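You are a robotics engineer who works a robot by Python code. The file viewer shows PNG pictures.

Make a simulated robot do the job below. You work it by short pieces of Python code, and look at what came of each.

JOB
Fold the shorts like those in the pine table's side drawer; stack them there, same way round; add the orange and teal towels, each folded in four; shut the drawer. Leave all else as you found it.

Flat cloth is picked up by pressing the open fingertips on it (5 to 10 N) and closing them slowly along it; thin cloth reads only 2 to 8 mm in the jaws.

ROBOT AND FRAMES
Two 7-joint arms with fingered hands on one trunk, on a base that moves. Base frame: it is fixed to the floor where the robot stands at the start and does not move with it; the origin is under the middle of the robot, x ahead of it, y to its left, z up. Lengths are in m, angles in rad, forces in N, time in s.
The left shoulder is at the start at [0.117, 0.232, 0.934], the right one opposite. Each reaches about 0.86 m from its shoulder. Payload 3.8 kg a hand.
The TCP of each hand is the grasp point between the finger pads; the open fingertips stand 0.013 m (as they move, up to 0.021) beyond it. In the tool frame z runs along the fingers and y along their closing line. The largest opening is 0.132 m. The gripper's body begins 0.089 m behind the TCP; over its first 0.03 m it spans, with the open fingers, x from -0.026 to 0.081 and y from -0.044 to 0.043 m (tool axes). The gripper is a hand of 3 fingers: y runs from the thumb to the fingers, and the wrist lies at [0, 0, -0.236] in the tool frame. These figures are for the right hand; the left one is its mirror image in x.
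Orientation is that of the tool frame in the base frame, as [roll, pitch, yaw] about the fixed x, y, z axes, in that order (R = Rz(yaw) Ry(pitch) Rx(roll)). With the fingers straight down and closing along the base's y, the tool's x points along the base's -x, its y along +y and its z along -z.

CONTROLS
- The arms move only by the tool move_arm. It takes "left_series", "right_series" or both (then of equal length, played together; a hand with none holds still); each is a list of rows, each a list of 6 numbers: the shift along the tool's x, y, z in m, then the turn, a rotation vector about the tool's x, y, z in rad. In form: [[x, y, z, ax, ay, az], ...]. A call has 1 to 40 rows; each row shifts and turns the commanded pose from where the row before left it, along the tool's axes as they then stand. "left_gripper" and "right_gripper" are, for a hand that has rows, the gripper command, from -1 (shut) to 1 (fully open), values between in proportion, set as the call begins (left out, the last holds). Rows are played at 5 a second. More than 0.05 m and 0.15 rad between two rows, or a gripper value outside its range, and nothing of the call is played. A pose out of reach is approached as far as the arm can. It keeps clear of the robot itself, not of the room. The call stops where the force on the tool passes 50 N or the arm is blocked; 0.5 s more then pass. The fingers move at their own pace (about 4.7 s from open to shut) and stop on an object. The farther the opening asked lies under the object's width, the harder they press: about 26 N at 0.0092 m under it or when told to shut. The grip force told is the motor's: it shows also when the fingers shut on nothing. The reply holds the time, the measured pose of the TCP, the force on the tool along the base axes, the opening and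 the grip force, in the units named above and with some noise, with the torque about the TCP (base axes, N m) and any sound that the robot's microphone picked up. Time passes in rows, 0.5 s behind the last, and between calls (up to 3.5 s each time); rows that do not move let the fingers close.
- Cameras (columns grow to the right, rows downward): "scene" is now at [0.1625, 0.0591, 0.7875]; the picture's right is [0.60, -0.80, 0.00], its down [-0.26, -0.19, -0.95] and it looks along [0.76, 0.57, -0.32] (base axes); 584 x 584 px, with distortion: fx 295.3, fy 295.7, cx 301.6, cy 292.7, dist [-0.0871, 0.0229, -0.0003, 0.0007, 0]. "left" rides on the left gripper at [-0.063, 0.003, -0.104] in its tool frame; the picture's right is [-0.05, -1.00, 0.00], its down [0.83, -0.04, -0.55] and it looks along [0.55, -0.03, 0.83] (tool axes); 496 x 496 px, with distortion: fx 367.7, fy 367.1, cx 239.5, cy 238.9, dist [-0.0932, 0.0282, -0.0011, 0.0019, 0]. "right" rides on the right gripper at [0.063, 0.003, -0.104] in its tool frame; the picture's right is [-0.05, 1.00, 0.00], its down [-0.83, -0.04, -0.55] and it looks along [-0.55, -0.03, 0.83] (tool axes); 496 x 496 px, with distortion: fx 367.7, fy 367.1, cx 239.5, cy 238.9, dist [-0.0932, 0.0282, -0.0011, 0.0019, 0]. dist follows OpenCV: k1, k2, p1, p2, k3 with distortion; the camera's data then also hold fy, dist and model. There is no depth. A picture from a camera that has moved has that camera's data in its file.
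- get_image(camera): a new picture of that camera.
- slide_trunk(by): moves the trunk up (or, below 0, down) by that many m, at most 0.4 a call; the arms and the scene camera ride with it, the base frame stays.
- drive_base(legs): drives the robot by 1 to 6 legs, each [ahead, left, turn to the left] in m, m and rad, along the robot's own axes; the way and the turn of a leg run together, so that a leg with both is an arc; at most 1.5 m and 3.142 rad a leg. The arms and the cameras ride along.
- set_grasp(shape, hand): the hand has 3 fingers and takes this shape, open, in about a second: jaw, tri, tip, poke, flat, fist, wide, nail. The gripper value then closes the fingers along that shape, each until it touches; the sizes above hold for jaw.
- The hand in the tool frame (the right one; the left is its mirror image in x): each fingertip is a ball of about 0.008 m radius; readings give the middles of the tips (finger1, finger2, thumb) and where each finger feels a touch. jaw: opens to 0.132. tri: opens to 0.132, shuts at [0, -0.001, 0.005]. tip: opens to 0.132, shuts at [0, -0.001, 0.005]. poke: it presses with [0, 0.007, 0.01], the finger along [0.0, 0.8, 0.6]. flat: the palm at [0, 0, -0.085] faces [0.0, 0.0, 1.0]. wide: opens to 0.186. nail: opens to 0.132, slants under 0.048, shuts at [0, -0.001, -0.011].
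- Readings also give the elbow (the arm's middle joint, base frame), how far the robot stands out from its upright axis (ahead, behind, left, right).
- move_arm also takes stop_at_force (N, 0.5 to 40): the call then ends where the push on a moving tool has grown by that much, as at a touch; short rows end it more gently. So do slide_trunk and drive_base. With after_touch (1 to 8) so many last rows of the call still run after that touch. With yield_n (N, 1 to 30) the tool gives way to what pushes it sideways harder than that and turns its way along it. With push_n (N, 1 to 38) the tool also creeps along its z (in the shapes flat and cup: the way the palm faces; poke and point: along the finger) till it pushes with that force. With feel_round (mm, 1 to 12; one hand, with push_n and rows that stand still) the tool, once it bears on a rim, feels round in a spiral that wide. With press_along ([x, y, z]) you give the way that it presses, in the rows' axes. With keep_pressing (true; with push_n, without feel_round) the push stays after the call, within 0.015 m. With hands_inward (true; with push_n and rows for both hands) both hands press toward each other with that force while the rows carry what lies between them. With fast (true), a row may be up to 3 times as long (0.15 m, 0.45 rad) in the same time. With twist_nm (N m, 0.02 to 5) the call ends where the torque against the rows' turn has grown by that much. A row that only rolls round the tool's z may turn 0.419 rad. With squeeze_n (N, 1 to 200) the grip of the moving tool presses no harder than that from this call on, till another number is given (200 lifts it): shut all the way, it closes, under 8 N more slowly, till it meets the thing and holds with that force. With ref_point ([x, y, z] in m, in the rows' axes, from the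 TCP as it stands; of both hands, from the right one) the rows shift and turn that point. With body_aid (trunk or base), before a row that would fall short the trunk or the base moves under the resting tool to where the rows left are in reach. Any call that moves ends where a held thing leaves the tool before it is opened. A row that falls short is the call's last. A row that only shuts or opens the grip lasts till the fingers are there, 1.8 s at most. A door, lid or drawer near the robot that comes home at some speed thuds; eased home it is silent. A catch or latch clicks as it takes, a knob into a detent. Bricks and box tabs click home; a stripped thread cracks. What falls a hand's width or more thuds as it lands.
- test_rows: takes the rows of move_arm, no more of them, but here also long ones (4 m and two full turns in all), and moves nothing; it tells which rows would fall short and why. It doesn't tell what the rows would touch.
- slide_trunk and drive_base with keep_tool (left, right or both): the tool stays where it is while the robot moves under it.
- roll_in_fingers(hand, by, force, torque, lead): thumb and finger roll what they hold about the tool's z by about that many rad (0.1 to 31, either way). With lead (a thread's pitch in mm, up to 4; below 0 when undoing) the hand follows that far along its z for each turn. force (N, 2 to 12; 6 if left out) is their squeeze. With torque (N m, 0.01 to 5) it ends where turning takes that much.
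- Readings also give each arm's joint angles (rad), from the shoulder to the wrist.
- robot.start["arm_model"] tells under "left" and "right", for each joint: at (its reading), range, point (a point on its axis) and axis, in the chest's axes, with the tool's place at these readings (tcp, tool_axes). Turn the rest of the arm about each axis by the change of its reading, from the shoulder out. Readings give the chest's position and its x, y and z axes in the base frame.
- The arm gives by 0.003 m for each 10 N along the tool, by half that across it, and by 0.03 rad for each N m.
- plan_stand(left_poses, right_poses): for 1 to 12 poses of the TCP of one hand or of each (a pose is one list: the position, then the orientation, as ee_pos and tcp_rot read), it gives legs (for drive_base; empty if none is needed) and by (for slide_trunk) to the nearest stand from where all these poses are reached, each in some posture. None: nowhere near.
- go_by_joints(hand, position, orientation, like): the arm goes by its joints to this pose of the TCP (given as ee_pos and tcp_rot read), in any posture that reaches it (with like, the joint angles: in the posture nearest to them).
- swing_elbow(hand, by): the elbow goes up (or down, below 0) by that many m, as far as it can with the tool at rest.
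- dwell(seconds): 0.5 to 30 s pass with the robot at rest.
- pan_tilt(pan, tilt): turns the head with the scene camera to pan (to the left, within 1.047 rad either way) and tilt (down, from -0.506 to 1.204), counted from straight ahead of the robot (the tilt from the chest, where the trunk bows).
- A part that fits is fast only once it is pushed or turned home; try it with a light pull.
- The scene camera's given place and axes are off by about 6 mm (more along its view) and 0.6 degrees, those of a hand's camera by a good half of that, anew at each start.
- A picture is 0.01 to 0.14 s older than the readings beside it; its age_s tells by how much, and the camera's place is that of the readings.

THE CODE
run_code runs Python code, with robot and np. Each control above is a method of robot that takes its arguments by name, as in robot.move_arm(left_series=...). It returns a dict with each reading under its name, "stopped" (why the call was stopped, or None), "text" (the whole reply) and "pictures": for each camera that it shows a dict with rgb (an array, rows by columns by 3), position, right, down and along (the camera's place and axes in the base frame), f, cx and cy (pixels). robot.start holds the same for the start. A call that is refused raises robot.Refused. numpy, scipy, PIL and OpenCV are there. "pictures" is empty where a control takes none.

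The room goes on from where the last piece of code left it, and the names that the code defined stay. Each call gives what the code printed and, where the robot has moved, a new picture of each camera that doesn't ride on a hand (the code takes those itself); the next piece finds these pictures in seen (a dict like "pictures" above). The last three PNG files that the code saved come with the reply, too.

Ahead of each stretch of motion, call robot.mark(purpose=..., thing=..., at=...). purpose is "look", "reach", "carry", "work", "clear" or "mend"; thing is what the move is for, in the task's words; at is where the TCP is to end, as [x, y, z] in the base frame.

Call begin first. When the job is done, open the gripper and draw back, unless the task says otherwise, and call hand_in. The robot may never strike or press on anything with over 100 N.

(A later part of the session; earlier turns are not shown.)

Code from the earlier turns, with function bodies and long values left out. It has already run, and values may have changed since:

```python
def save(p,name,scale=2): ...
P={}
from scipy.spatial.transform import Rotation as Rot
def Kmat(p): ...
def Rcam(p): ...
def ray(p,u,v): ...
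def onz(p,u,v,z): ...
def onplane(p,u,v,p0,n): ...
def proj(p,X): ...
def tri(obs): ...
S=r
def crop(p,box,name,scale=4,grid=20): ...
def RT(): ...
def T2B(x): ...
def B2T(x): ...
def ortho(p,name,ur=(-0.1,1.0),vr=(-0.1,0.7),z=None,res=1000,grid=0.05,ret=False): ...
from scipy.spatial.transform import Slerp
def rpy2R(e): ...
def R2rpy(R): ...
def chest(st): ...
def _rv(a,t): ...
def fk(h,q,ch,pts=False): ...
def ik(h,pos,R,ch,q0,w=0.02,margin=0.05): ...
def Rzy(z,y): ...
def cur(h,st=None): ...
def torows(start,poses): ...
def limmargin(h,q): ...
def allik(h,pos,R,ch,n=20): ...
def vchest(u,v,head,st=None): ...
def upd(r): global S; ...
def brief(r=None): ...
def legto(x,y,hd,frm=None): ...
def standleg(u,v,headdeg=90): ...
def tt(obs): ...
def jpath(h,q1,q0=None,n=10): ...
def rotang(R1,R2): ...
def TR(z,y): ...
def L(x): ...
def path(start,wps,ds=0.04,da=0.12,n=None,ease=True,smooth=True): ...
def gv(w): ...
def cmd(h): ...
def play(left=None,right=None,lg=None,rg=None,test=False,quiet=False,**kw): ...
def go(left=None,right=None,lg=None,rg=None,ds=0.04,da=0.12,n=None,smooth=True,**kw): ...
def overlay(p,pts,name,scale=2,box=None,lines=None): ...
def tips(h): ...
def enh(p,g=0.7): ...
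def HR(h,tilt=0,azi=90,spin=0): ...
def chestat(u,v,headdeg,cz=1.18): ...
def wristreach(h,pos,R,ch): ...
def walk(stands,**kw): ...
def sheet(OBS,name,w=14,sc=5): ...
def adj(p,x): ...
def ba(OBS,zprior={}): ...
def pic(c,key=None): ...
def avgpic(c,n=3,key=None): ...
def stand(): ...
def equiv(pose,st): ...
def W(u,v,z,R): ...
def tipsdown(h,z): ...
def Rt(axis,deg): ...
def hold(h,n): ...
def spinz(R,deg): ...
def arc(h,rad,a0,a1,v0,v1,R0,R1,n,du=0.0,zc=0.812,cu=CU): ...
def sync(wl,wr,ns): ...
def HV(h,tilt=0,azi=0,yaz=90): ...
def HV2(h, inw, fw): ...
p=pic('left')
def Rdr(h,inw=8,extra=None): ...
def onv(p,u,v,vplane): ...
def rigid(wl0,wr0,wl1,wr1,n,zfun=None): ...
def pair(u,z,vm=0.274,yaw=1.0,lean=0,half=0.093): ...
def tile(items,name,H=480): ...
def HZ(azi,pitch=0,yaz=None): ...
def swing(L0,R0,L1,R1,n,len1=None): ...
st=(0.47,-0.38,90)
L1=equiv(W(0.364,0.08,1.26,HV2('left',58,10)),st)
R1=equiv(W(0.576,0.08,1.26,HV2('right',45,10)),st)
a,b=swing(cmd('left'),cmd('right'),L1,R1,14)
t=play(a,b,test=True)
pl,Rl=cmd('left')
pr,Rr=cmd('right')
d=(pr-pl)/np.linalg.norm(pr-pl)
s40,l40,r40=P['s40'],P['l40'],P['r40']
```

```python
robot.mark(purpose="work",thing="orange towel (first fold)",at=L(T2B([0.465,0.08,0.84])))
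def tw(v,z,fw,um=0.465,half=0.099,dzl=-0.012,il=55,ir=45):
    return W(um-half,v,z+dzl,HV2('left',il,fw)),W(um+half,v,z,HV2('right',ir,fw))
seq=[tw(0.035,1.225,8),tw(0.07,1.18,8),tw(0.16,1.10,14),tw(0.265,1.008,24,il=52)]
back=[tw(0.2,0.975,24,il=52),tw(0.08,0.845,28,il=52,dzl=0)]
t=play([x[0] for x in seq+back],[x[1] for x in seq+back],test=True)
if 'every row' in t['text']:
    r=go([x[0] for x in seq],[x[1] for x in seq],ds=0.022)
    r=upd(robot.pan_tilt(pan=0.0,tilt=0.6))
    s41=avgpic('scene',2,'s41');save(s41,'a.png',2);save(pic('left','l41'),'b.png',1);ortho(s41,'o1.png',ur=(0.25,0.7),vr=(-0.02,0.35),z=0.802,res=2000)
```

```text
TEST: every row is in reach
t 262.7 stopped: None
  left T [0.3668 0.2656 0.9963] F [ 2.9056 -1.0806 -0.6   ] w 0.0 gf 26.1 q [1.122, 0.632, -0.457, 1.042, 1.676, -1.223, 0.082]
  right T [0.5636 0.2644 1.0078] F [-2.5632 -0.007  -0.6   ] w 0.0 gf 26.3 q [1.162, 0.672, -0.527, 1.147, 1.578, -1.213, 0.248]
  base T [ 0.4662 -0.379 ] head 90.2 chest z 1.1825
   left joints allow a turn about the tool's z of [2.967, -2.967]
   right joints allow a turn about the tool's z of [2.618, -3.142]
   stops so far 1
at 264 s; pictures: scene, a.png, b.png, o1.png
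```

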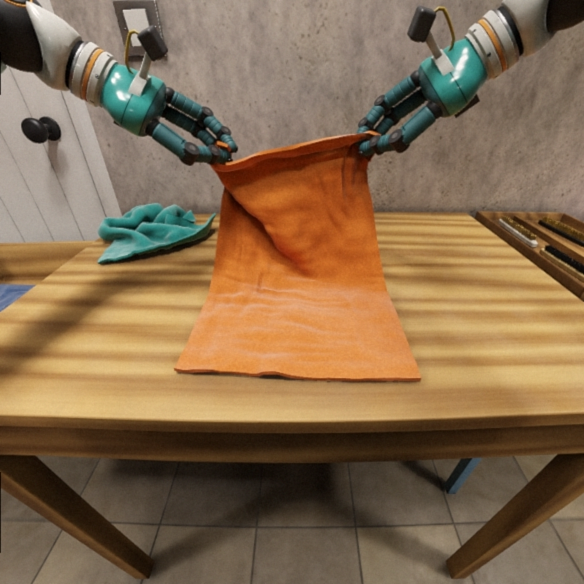

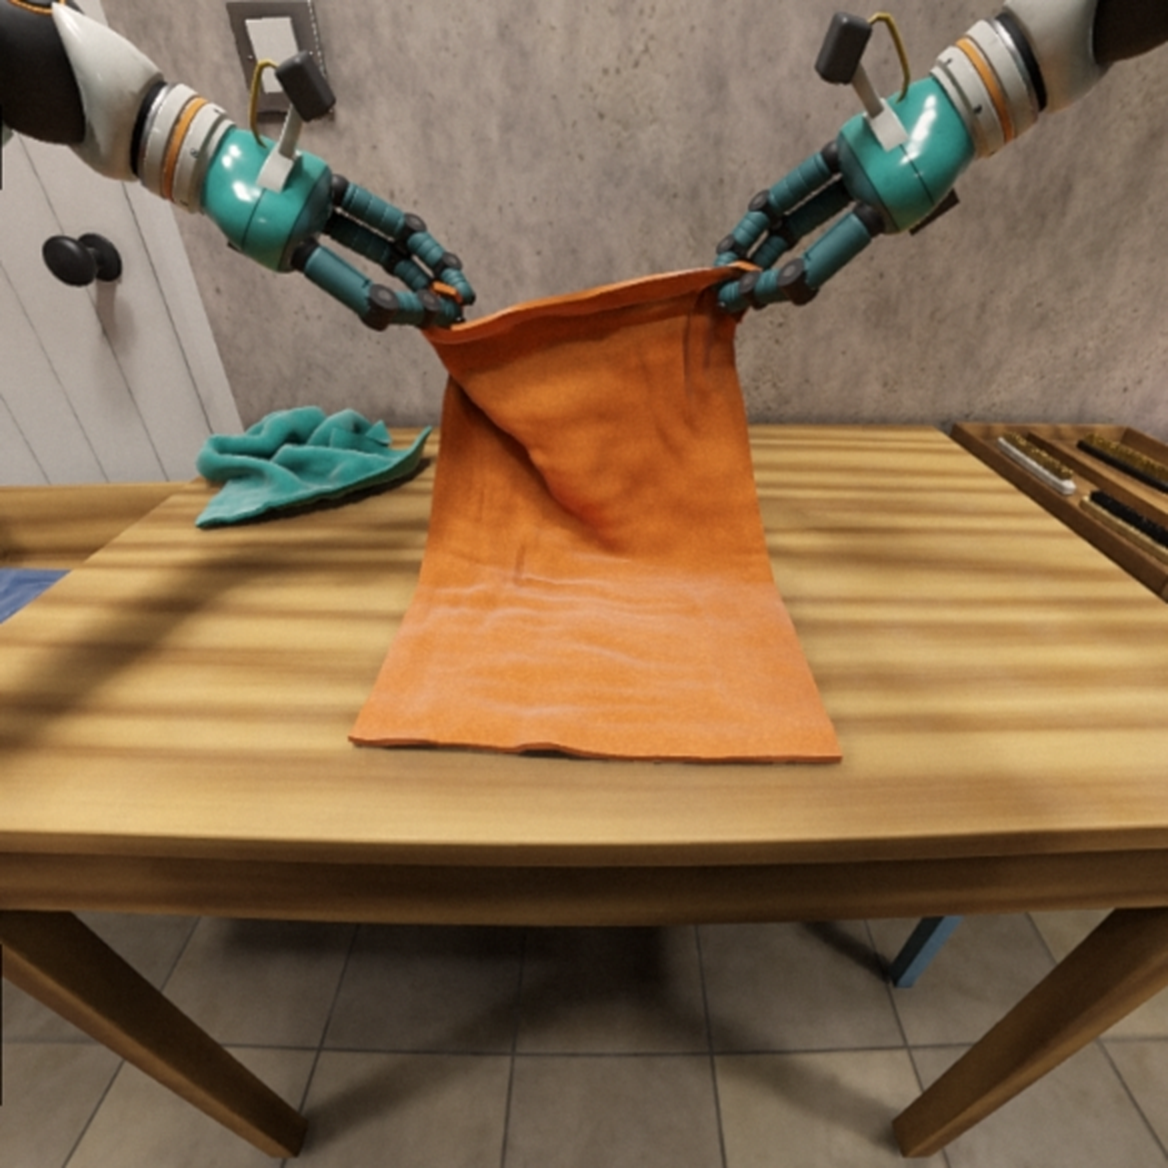

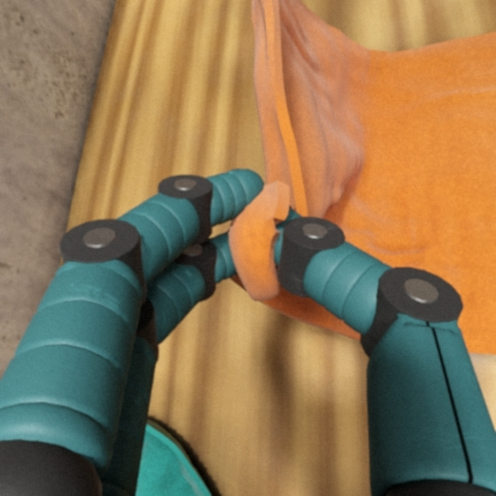

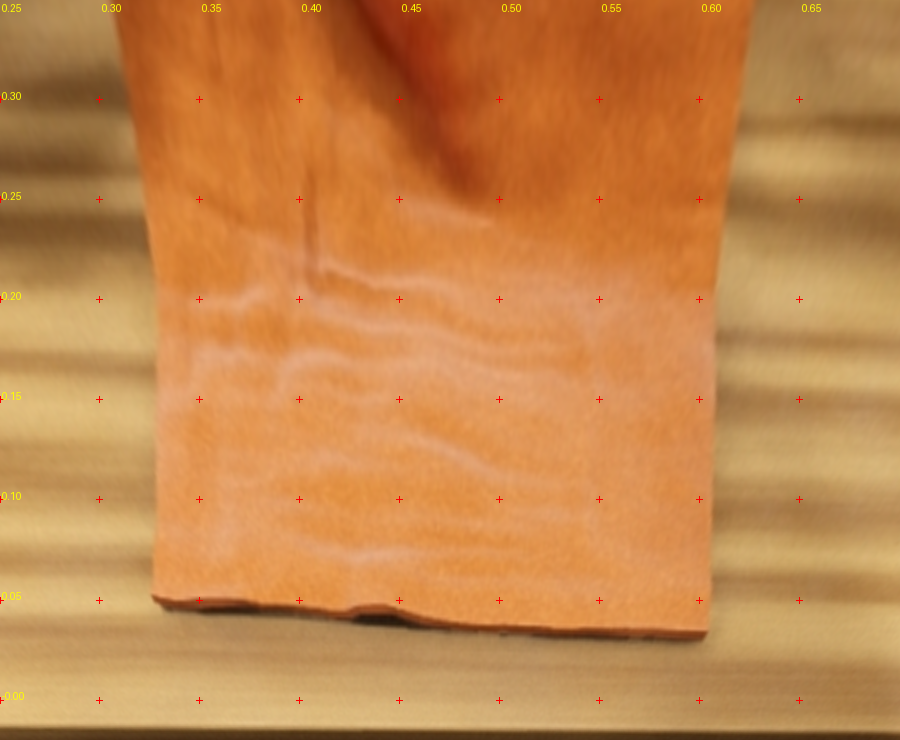

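```python
import inspect
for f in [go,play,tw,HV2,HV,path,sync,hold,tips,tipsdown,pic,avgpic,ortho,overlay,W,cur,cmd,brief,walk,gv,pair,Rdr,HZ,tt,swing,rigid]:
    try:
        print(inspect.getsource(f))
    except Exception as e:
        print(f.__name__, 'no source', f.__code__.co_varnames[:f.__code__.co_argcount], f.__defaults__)
p=avgpic('scene',3,'s_a'); save(p,'s_a.png',1.6)
p=avgpic('right',3,'r_a'); save(p,'r_a.png',1.6)
p=avgpic('left',3,'l_a'); save(p,'l_a.png',1.6)
```

```text
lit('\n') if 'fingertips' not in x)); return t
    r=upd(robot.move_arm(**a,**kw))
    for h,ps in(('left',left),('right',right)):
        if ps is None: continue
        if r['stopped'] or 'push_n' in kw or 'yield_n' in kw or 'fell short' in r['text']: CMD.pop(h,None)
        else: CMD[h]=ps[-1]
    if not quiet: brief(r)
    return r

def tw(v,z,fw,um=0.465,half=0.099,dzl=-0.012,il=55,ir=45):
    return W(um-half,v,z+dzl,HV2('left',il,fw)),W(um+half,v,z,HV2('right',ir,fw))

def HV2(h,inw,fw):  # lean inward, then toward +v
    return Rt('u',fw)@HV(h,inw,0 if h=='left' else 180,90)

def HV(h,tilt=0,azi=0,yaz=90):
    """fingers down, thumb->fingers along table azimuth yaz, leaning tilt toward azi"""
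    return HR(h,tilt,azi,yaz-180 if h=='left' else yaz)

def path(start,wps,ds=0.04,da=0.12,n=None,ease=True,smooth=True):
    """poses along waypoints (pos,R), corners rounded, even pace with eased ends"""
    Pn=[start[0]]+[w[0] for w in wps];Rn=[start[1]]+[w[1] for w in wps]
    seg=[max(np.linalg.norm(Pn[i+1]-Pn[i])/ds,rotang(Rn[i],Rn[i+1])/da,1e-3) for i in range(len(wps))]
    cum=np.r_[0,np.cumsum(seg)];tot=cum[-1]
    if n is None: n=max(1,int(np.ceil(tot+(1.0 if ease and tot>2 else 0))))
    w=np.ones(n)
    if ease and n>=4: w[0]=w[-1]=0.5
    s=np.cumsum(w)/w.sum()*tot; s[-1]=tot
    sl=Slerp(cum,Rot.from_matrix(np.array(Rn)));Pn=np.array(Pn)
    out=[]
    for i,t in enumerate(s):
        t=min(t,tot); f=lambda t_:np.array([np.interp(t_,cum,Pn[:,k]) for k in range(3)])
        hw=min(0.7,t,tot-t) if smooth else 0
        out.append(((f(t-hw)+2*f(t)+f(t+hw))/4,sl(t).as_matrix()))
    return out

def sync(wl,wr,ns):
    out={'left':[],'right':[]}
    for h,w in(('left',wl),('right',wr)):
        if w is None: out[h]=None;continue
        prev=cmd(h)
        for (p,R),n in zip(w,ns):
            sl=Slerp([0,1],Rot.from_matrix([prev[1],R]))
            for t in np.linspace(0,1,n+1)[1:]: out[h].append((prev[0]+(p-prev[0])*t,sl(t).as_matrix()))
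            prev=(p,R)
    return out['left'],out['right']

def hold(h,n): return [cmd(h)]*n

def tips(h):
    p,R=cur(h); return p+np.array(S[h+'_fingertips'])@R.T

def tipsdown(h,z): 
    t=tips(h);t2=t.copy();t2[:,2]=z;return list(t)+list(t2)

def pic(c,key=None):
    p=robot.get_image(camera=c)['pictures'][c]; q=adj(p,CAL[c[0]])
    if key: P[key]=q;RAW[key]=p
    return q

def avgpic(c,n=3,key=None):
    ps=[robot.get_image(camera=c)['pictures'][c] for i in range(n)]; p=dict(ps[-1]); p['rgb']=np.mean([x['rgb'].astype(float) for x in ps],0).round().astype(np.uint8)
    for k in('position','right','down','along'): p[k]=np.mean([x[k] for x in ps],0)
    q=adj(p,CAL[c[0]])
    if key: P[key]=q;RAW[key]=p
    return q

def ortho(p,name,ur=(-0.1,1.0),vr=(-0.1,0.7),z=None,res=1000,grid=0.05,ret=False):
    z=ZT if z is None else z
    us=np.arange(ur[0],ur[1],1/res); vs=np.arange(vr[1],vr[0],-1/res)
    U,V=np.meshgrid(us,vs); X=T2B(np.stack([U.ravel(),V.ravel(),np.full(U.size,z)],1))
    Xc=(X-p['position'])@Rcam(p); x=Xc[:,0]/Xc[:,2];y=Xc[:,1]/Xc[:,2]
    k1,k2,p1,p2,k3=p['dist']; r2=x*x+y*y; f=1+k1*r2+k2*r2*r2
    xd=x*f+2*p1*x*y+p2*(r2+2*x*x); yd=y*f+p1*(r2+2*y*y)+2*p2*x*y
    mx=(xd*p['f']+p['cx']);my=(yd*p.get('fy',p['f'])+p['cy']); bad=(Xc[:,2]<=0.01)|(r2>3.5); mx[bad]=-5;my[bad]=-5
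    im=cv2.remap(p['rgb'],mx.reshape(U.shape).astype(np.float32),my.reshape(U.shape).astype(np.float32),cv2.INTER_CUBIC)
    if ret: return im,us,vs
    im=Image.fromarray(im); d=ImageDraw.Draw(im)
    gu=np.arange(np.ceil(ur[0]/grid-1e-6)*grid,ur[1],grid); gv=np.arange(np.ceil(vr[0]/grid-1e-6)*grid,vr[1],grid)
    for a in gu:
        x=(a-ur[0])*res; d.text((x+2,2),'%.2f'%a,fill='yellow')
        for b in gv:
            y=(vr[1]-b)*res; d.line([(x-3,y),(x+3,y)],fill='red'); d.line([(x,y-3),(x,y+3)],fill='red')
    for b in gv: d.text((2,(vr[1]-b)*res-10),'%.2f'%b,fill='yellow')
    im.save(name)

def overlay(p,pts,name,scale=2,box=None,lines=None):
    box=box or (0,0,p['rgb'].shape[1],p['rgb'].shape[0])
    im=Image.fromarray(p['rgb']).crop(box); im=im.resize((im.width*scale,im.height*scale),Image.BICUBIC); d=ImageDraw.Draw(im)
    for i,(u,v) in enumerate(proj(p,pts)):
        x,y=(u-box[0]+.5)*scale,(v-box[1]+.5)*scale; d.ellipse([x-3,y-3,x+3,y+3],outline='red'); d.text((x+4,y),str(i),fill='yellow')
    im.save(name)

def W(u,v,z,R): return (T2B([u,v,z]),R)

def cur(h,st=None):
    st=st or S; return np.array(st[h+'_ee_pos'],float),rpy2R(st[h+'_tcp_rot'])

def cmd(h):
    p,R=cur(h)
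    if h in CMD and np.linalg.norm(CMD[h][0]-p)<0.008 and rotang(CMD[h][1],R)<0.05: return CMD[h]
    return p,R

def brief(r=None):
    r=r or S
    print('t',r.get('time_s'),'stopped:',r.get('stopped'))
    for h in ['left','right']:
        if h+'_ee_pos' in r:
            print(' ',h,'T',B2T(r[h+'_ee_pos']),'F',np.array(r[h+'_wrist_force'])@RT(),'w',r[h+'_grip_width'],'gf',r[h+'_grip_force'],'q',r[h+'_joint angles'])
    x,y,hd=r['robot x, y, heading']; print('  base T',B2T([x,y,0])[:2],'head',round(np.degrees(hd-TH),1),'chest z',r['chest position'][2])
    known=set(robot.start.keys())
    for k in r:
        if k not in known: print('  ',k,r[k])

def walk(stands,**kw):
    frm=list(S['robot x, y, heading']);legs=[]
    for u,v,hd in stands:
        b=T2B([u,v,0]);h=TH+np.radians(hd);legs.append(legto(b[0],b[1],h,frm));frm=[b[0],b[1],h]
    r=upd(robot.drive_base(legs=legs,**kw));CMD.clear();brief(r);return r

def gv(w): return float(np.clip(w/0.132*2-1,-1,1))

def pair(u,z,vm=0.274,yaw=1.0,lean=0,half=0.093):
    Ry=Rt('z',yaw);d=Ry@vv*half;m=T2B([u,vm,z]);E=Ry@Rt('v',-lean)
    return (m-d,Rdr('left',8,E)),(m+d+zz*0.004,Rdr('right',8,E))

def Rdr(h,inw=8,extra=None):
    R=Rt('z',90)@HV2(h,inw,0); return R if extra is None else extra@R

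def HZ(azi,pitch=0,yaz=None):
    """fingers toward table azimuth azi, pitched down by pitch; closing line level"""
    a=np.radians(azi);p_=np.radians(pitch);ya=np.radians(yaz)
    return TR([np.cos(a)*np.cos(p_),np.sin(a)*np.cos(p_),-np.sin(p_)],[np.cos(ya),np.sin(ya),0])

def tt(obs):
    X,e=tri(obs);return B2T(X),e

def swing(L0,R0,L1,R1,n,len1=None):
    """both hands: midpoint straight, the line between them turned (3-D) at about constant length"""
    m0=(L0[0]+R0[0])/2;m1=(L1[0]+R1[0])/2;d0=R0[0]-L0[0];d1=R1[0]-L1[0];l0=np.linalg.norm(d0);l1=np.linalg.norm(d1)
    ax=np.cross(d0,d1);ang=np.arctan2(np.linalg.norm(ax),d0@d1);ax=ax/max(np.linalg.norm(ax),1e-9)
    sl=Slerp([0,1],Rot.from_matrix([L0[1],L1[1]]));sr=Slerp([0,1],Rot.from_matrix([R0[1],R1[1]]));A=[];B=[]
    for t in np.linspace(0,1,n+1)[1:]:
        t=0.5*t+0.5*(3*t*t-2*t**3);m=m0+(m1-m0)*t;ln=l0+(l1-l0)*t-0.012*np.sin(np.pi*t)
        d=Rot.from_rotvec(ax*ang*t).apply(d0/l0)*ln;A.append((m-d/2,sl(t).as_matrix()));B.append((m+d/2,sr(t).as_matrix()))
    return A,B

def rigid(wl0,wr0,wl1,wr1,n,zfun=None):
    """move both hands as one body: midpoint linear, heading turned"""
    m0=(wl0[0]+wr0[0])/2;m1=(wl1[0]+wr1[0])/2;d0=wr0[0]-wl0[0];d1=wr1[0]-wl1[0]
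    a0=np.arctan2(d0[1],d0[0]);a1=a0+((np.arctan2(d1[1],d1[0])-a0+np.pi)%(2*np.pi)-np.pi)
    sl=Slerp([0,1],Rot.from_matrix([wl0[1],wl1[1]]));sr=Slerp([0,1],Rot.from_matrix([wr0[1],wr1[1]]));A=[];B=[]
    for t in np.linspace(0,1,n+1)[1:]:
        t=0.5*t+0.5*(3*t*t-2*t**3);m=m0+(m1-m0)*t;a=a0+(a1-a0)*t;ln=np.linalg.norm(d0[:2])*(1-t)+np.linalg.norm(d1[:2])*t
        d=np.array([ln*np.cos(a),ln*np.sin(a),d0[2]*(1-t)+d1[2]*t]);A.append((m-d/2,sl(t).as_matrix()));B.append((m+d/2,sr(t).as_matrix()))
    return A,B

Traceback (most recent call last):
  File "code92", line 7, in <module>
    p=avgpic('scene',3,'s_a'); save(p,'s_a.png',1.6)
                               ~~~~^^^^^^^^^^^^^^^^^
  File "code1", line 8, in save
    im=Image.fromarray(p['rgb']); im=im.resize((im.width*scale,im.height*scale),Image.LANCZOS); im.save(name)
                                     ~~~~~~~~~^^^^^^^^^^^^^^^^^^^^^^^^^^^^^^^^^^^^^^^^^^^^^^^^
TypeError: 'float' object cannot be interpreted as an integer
at 264 s; pictures: none, as the robot has not moved
```

```python
p=avgpic('scene',3,'s_a'); save(p,'s_a.png',2)
p=avgpic('right',3,'r_a'); save(p,'r_a.png',2)
p=avgpic('left',3,'l_a'); save(p,'l_a.png',2)
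brief()
```

```text
t 264.1 stopped: None
  left T [0.367  0.2658 0.9959] F [ 3.0101 -0.7994 -0.4   ] w 0.0 gf 26.0 q [1.122, 0.632, -0.457, 1.044, 1.676, -1.222, 0.084]
  right T [0.5637 0.265  1.0068] F [-2.4346  0.0519 -0.2   ] w 0.0 gf 26.1 q [1.162, 0.672, -0.527, 1.147, 1.576, -1.211, 0.246]
  base T [ 0.4662 -0.379 ] head 90.2 chest z 1.1824
   stops so far 1
   stopped in leg 1 the robot was blocked (the scanner: something stands in the base's way); the commanded pose is now the measured one
   left joints allow a turn about the tool's z of [2.967, -2.967]
   left_mean force [0.6, -0.97, -1.72]
   right_mean force [-0.34, 0.19, 0.5]
   left_touch [None, [0.0104, 0.0004, 0.0144], [-0.0007, -0.0122, 0.014]]
   right joints allow a turn about the tool's z of [2.618, -3.142]
   right_touch [None, [-0.0156, 0.0384, 0.0138], None]
at 264 s; pictures: s_a.png, r_a.png, l_a.png
```

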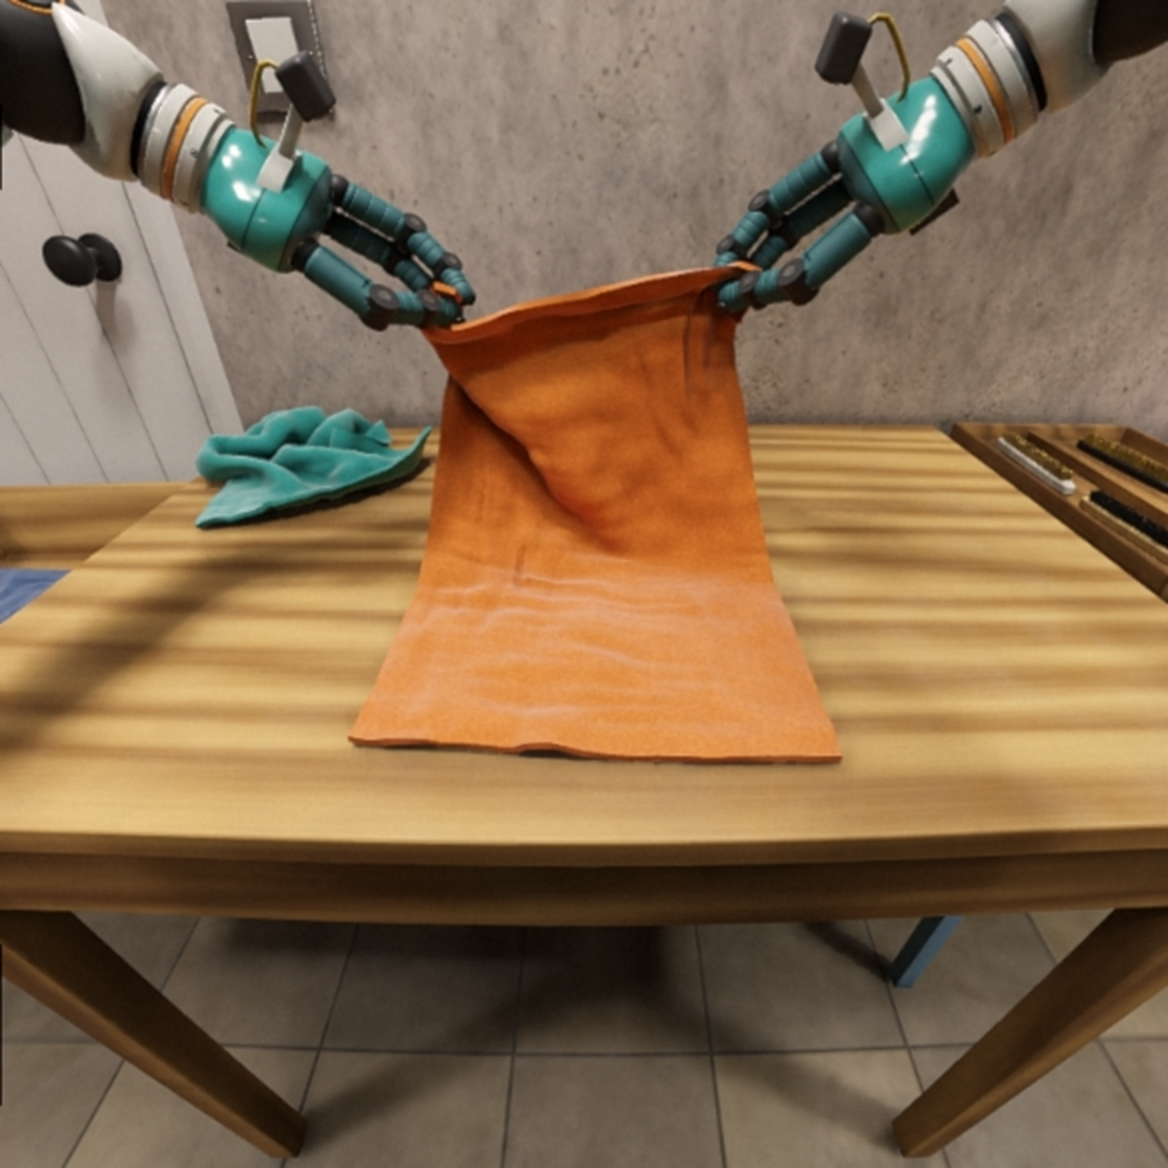

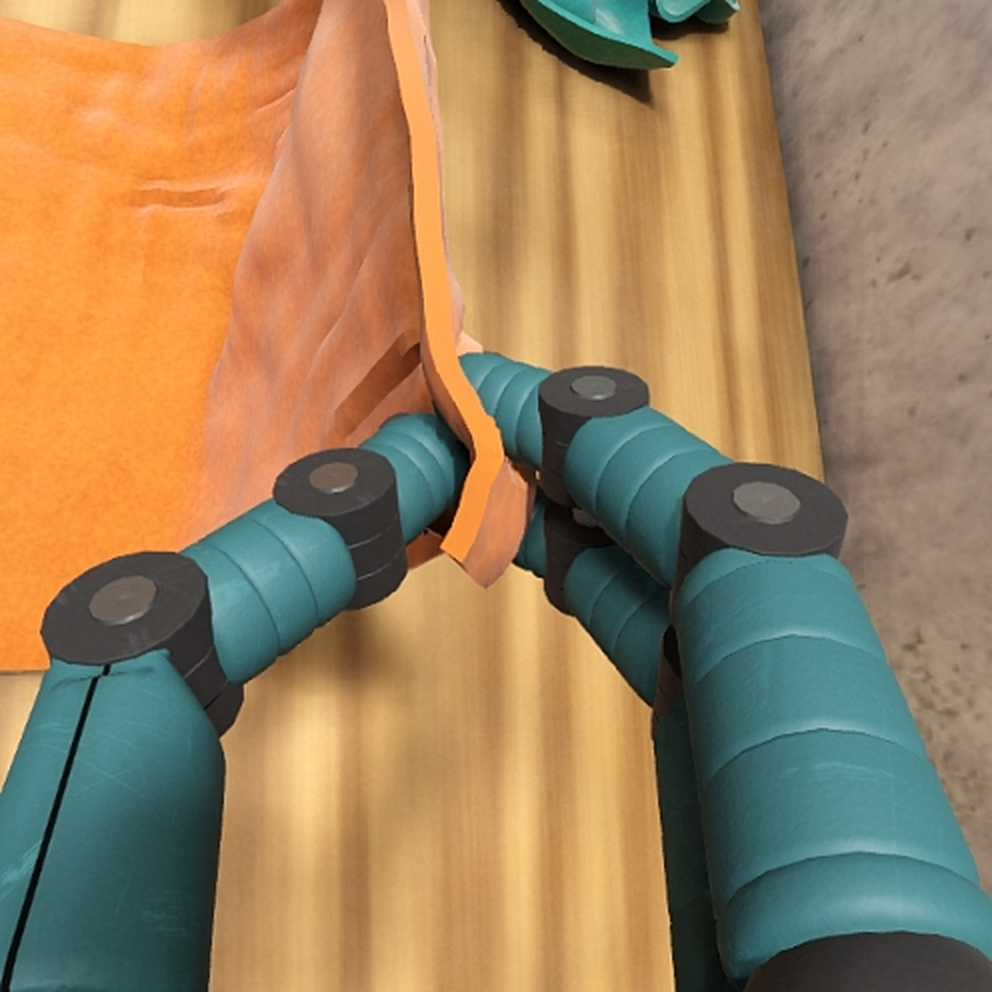

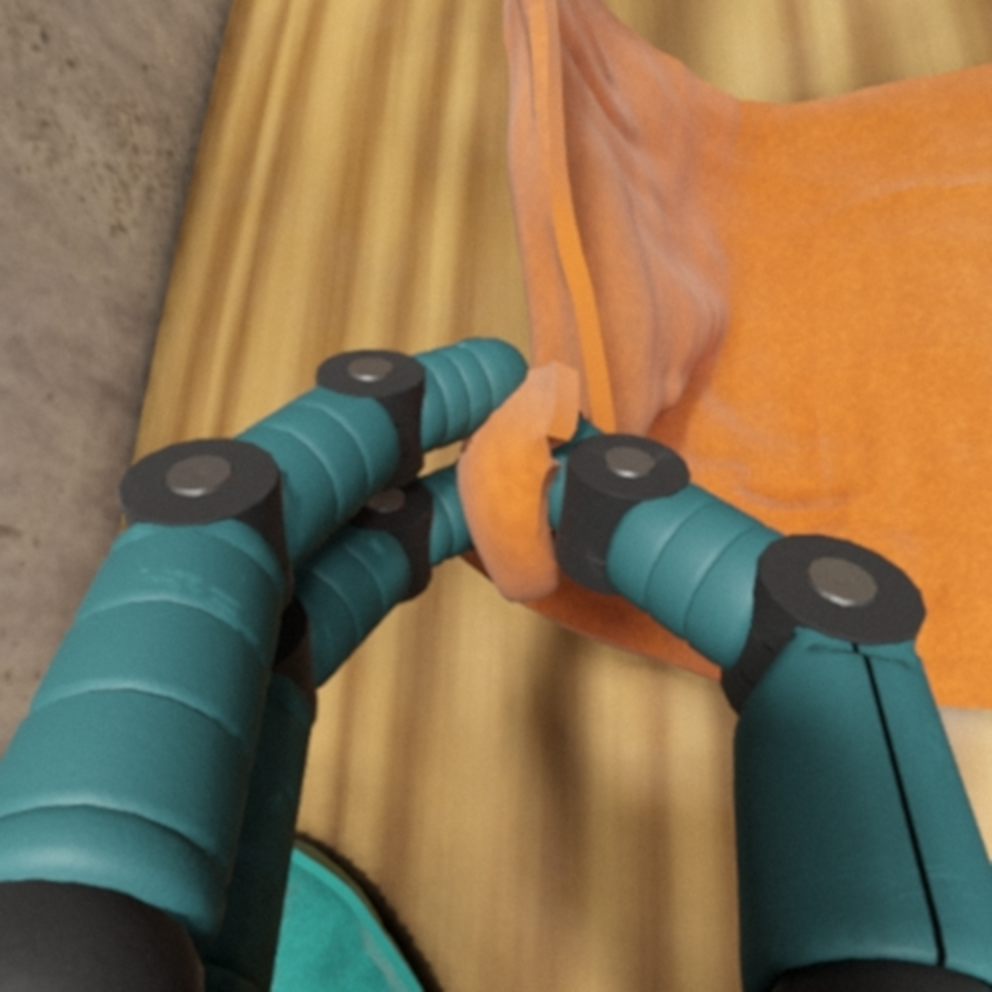

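```python
back=[tw(0.2,0.972,24,il=52,half=0.098), tw(0.085,0.848,28,il=52,dzl=0,half=0.098)]
robot.mark(purpose='work',thing='orange towel: first fold',at=list(back[-1][1][0]))
Lp=path(cmd('left'),[b[0] for b in back],n=13);Rp=path(cmd('right'),[b[1] for b in back],n=13)
t=play(Lp,Rp,test=True)
if 'every row' in t['text']:
    play(Lp,Rp,quiet=True)
    for h in('left','right'): print(h,B2T(cur(h)[0]),np.array(S[h+'_wrist_force'])@RT(),B2T(tips(h)))
p=avgpic('scene',3,'s_a'); save(p,'s_a.png',2)
p=avgpic('right',3,'r_a'); save(p,'r_a.png',2)
p=avgpic('left',3,'l_a'); save(p,'l_a.png',2)
```

```text
TEST: every row is in reach
left [0.3682 0.0846 0.8479] [ 1.6174 -0.8149 -0.5   ] [[0.3792 0.0831 0.8546]
 [0.3646 0.0912 0.837 ]
 [0.3711 0.0782 0.8421]]
right [0.5633 0.0843 0.8478] [-0.9481  0.0325  0.3   ] [[0.5511 0.0852 0.8547]
 [0.5666 0.0961 0.8394]
 [0.561  0.0799 0.8417]]
at 267 s; pictures: scene, s_a.png, r_a.png, l_a.png
```

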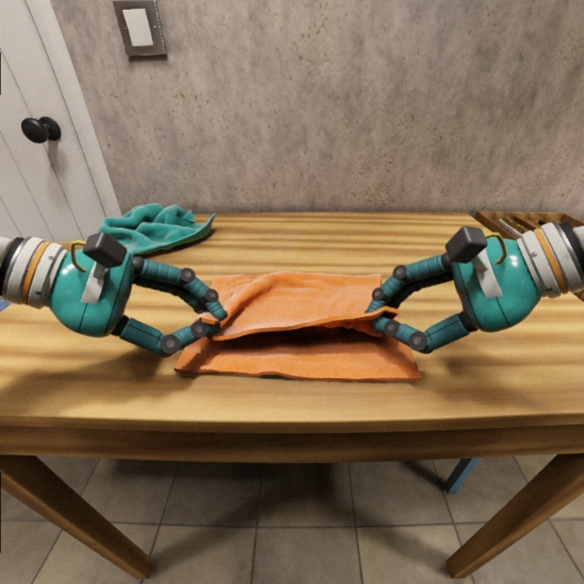

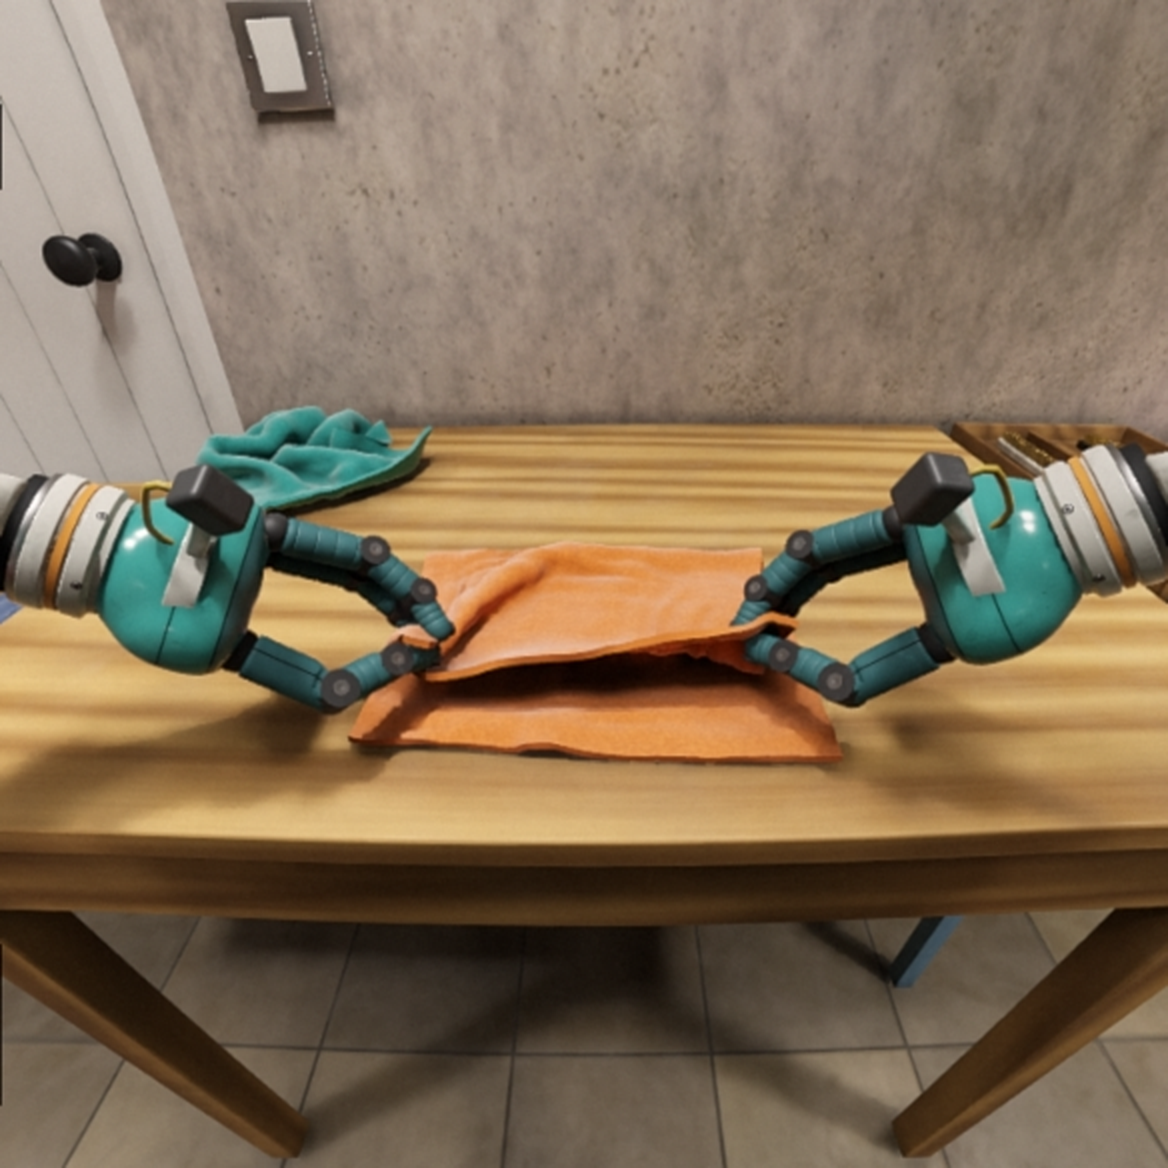

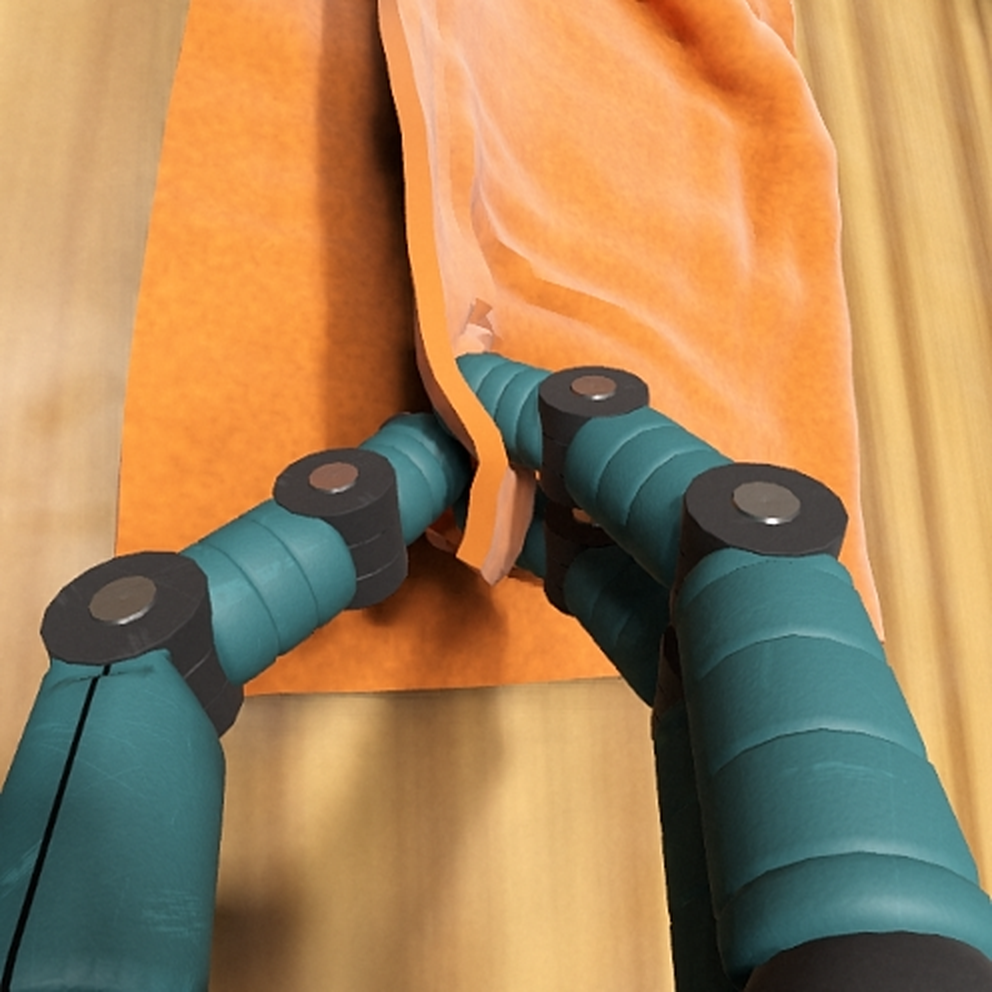

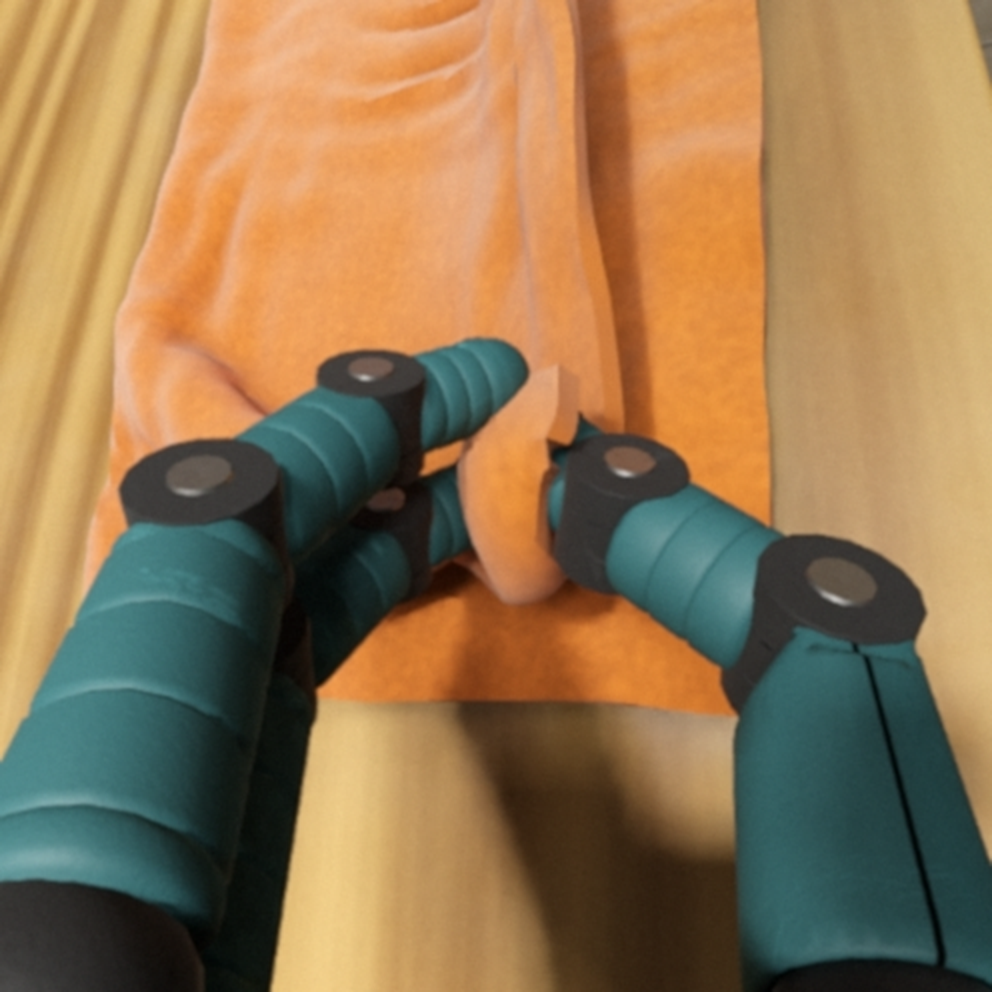

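```python
p=P['s_a']
for nm,px in (('foldL',(425,552)),('foldR',(760,548)),('bl',(350,741)),('br',(840,760))):
    print(nm,B2T(onz(p,px[0]/2,px[1]/2,0.808 if 'fold' in nm else 0.80)))
RL=HV2('left',50,26);RR=HV2('right',45,26)
l1=W(0.366,0.068,0.828,RL);r1=W(0.566,0.056,0.830,RR)
robot.mark(purpose='work',thing='orange towel: first fold',at=list(r1[0]))
t=play(*sync([l1],[r1],[4]),test=True)
if 'every row' in t['text']:
    play(*sync([l1],[r1],[4]),quiet=True)
    for h in('left','right'): print(h,B2T(cur(h)[0]),np.array(S[h+'_wrist_force'])@RT(),B2T(tips(h)))
p=avgpic('scene',3,'s_a'); save(p,'s_a.png',2)
p=avgpic('right',3,'r_a'); save(p,'r_a.png',2)
p=avgpic('left',3,'l_a'); save(p,'l_a.png',2)
```

```text
foldL [0.3261 0.2455 0.808 ]
foldR [0.6053 0.2457 0.808 ]
bl [0.3274 0.0503 0.8   ]
br [0.6031 0.033  0.8   ]
TEST: every row is in reach
left [0.3673 0.0681 0.8286] [ 3.2541 -0.1433  1.4   ] [[0.3785 0.0669 0.835 ]
 [0.3634 0.0744 0.8176]
 [0.3701 0.0615 0.8229]]
right [0.565  0.055  0.8305] [-2.9861  0.5771 -0.3   ] [[0.5528 0.0561 0.8374]
 [0.5683 0.0665 0.8218]
 [0.5627 0.0505 0.8246]]
at 268 s; pictures: scene, s_a.png, r_a.png, l_a.png
```

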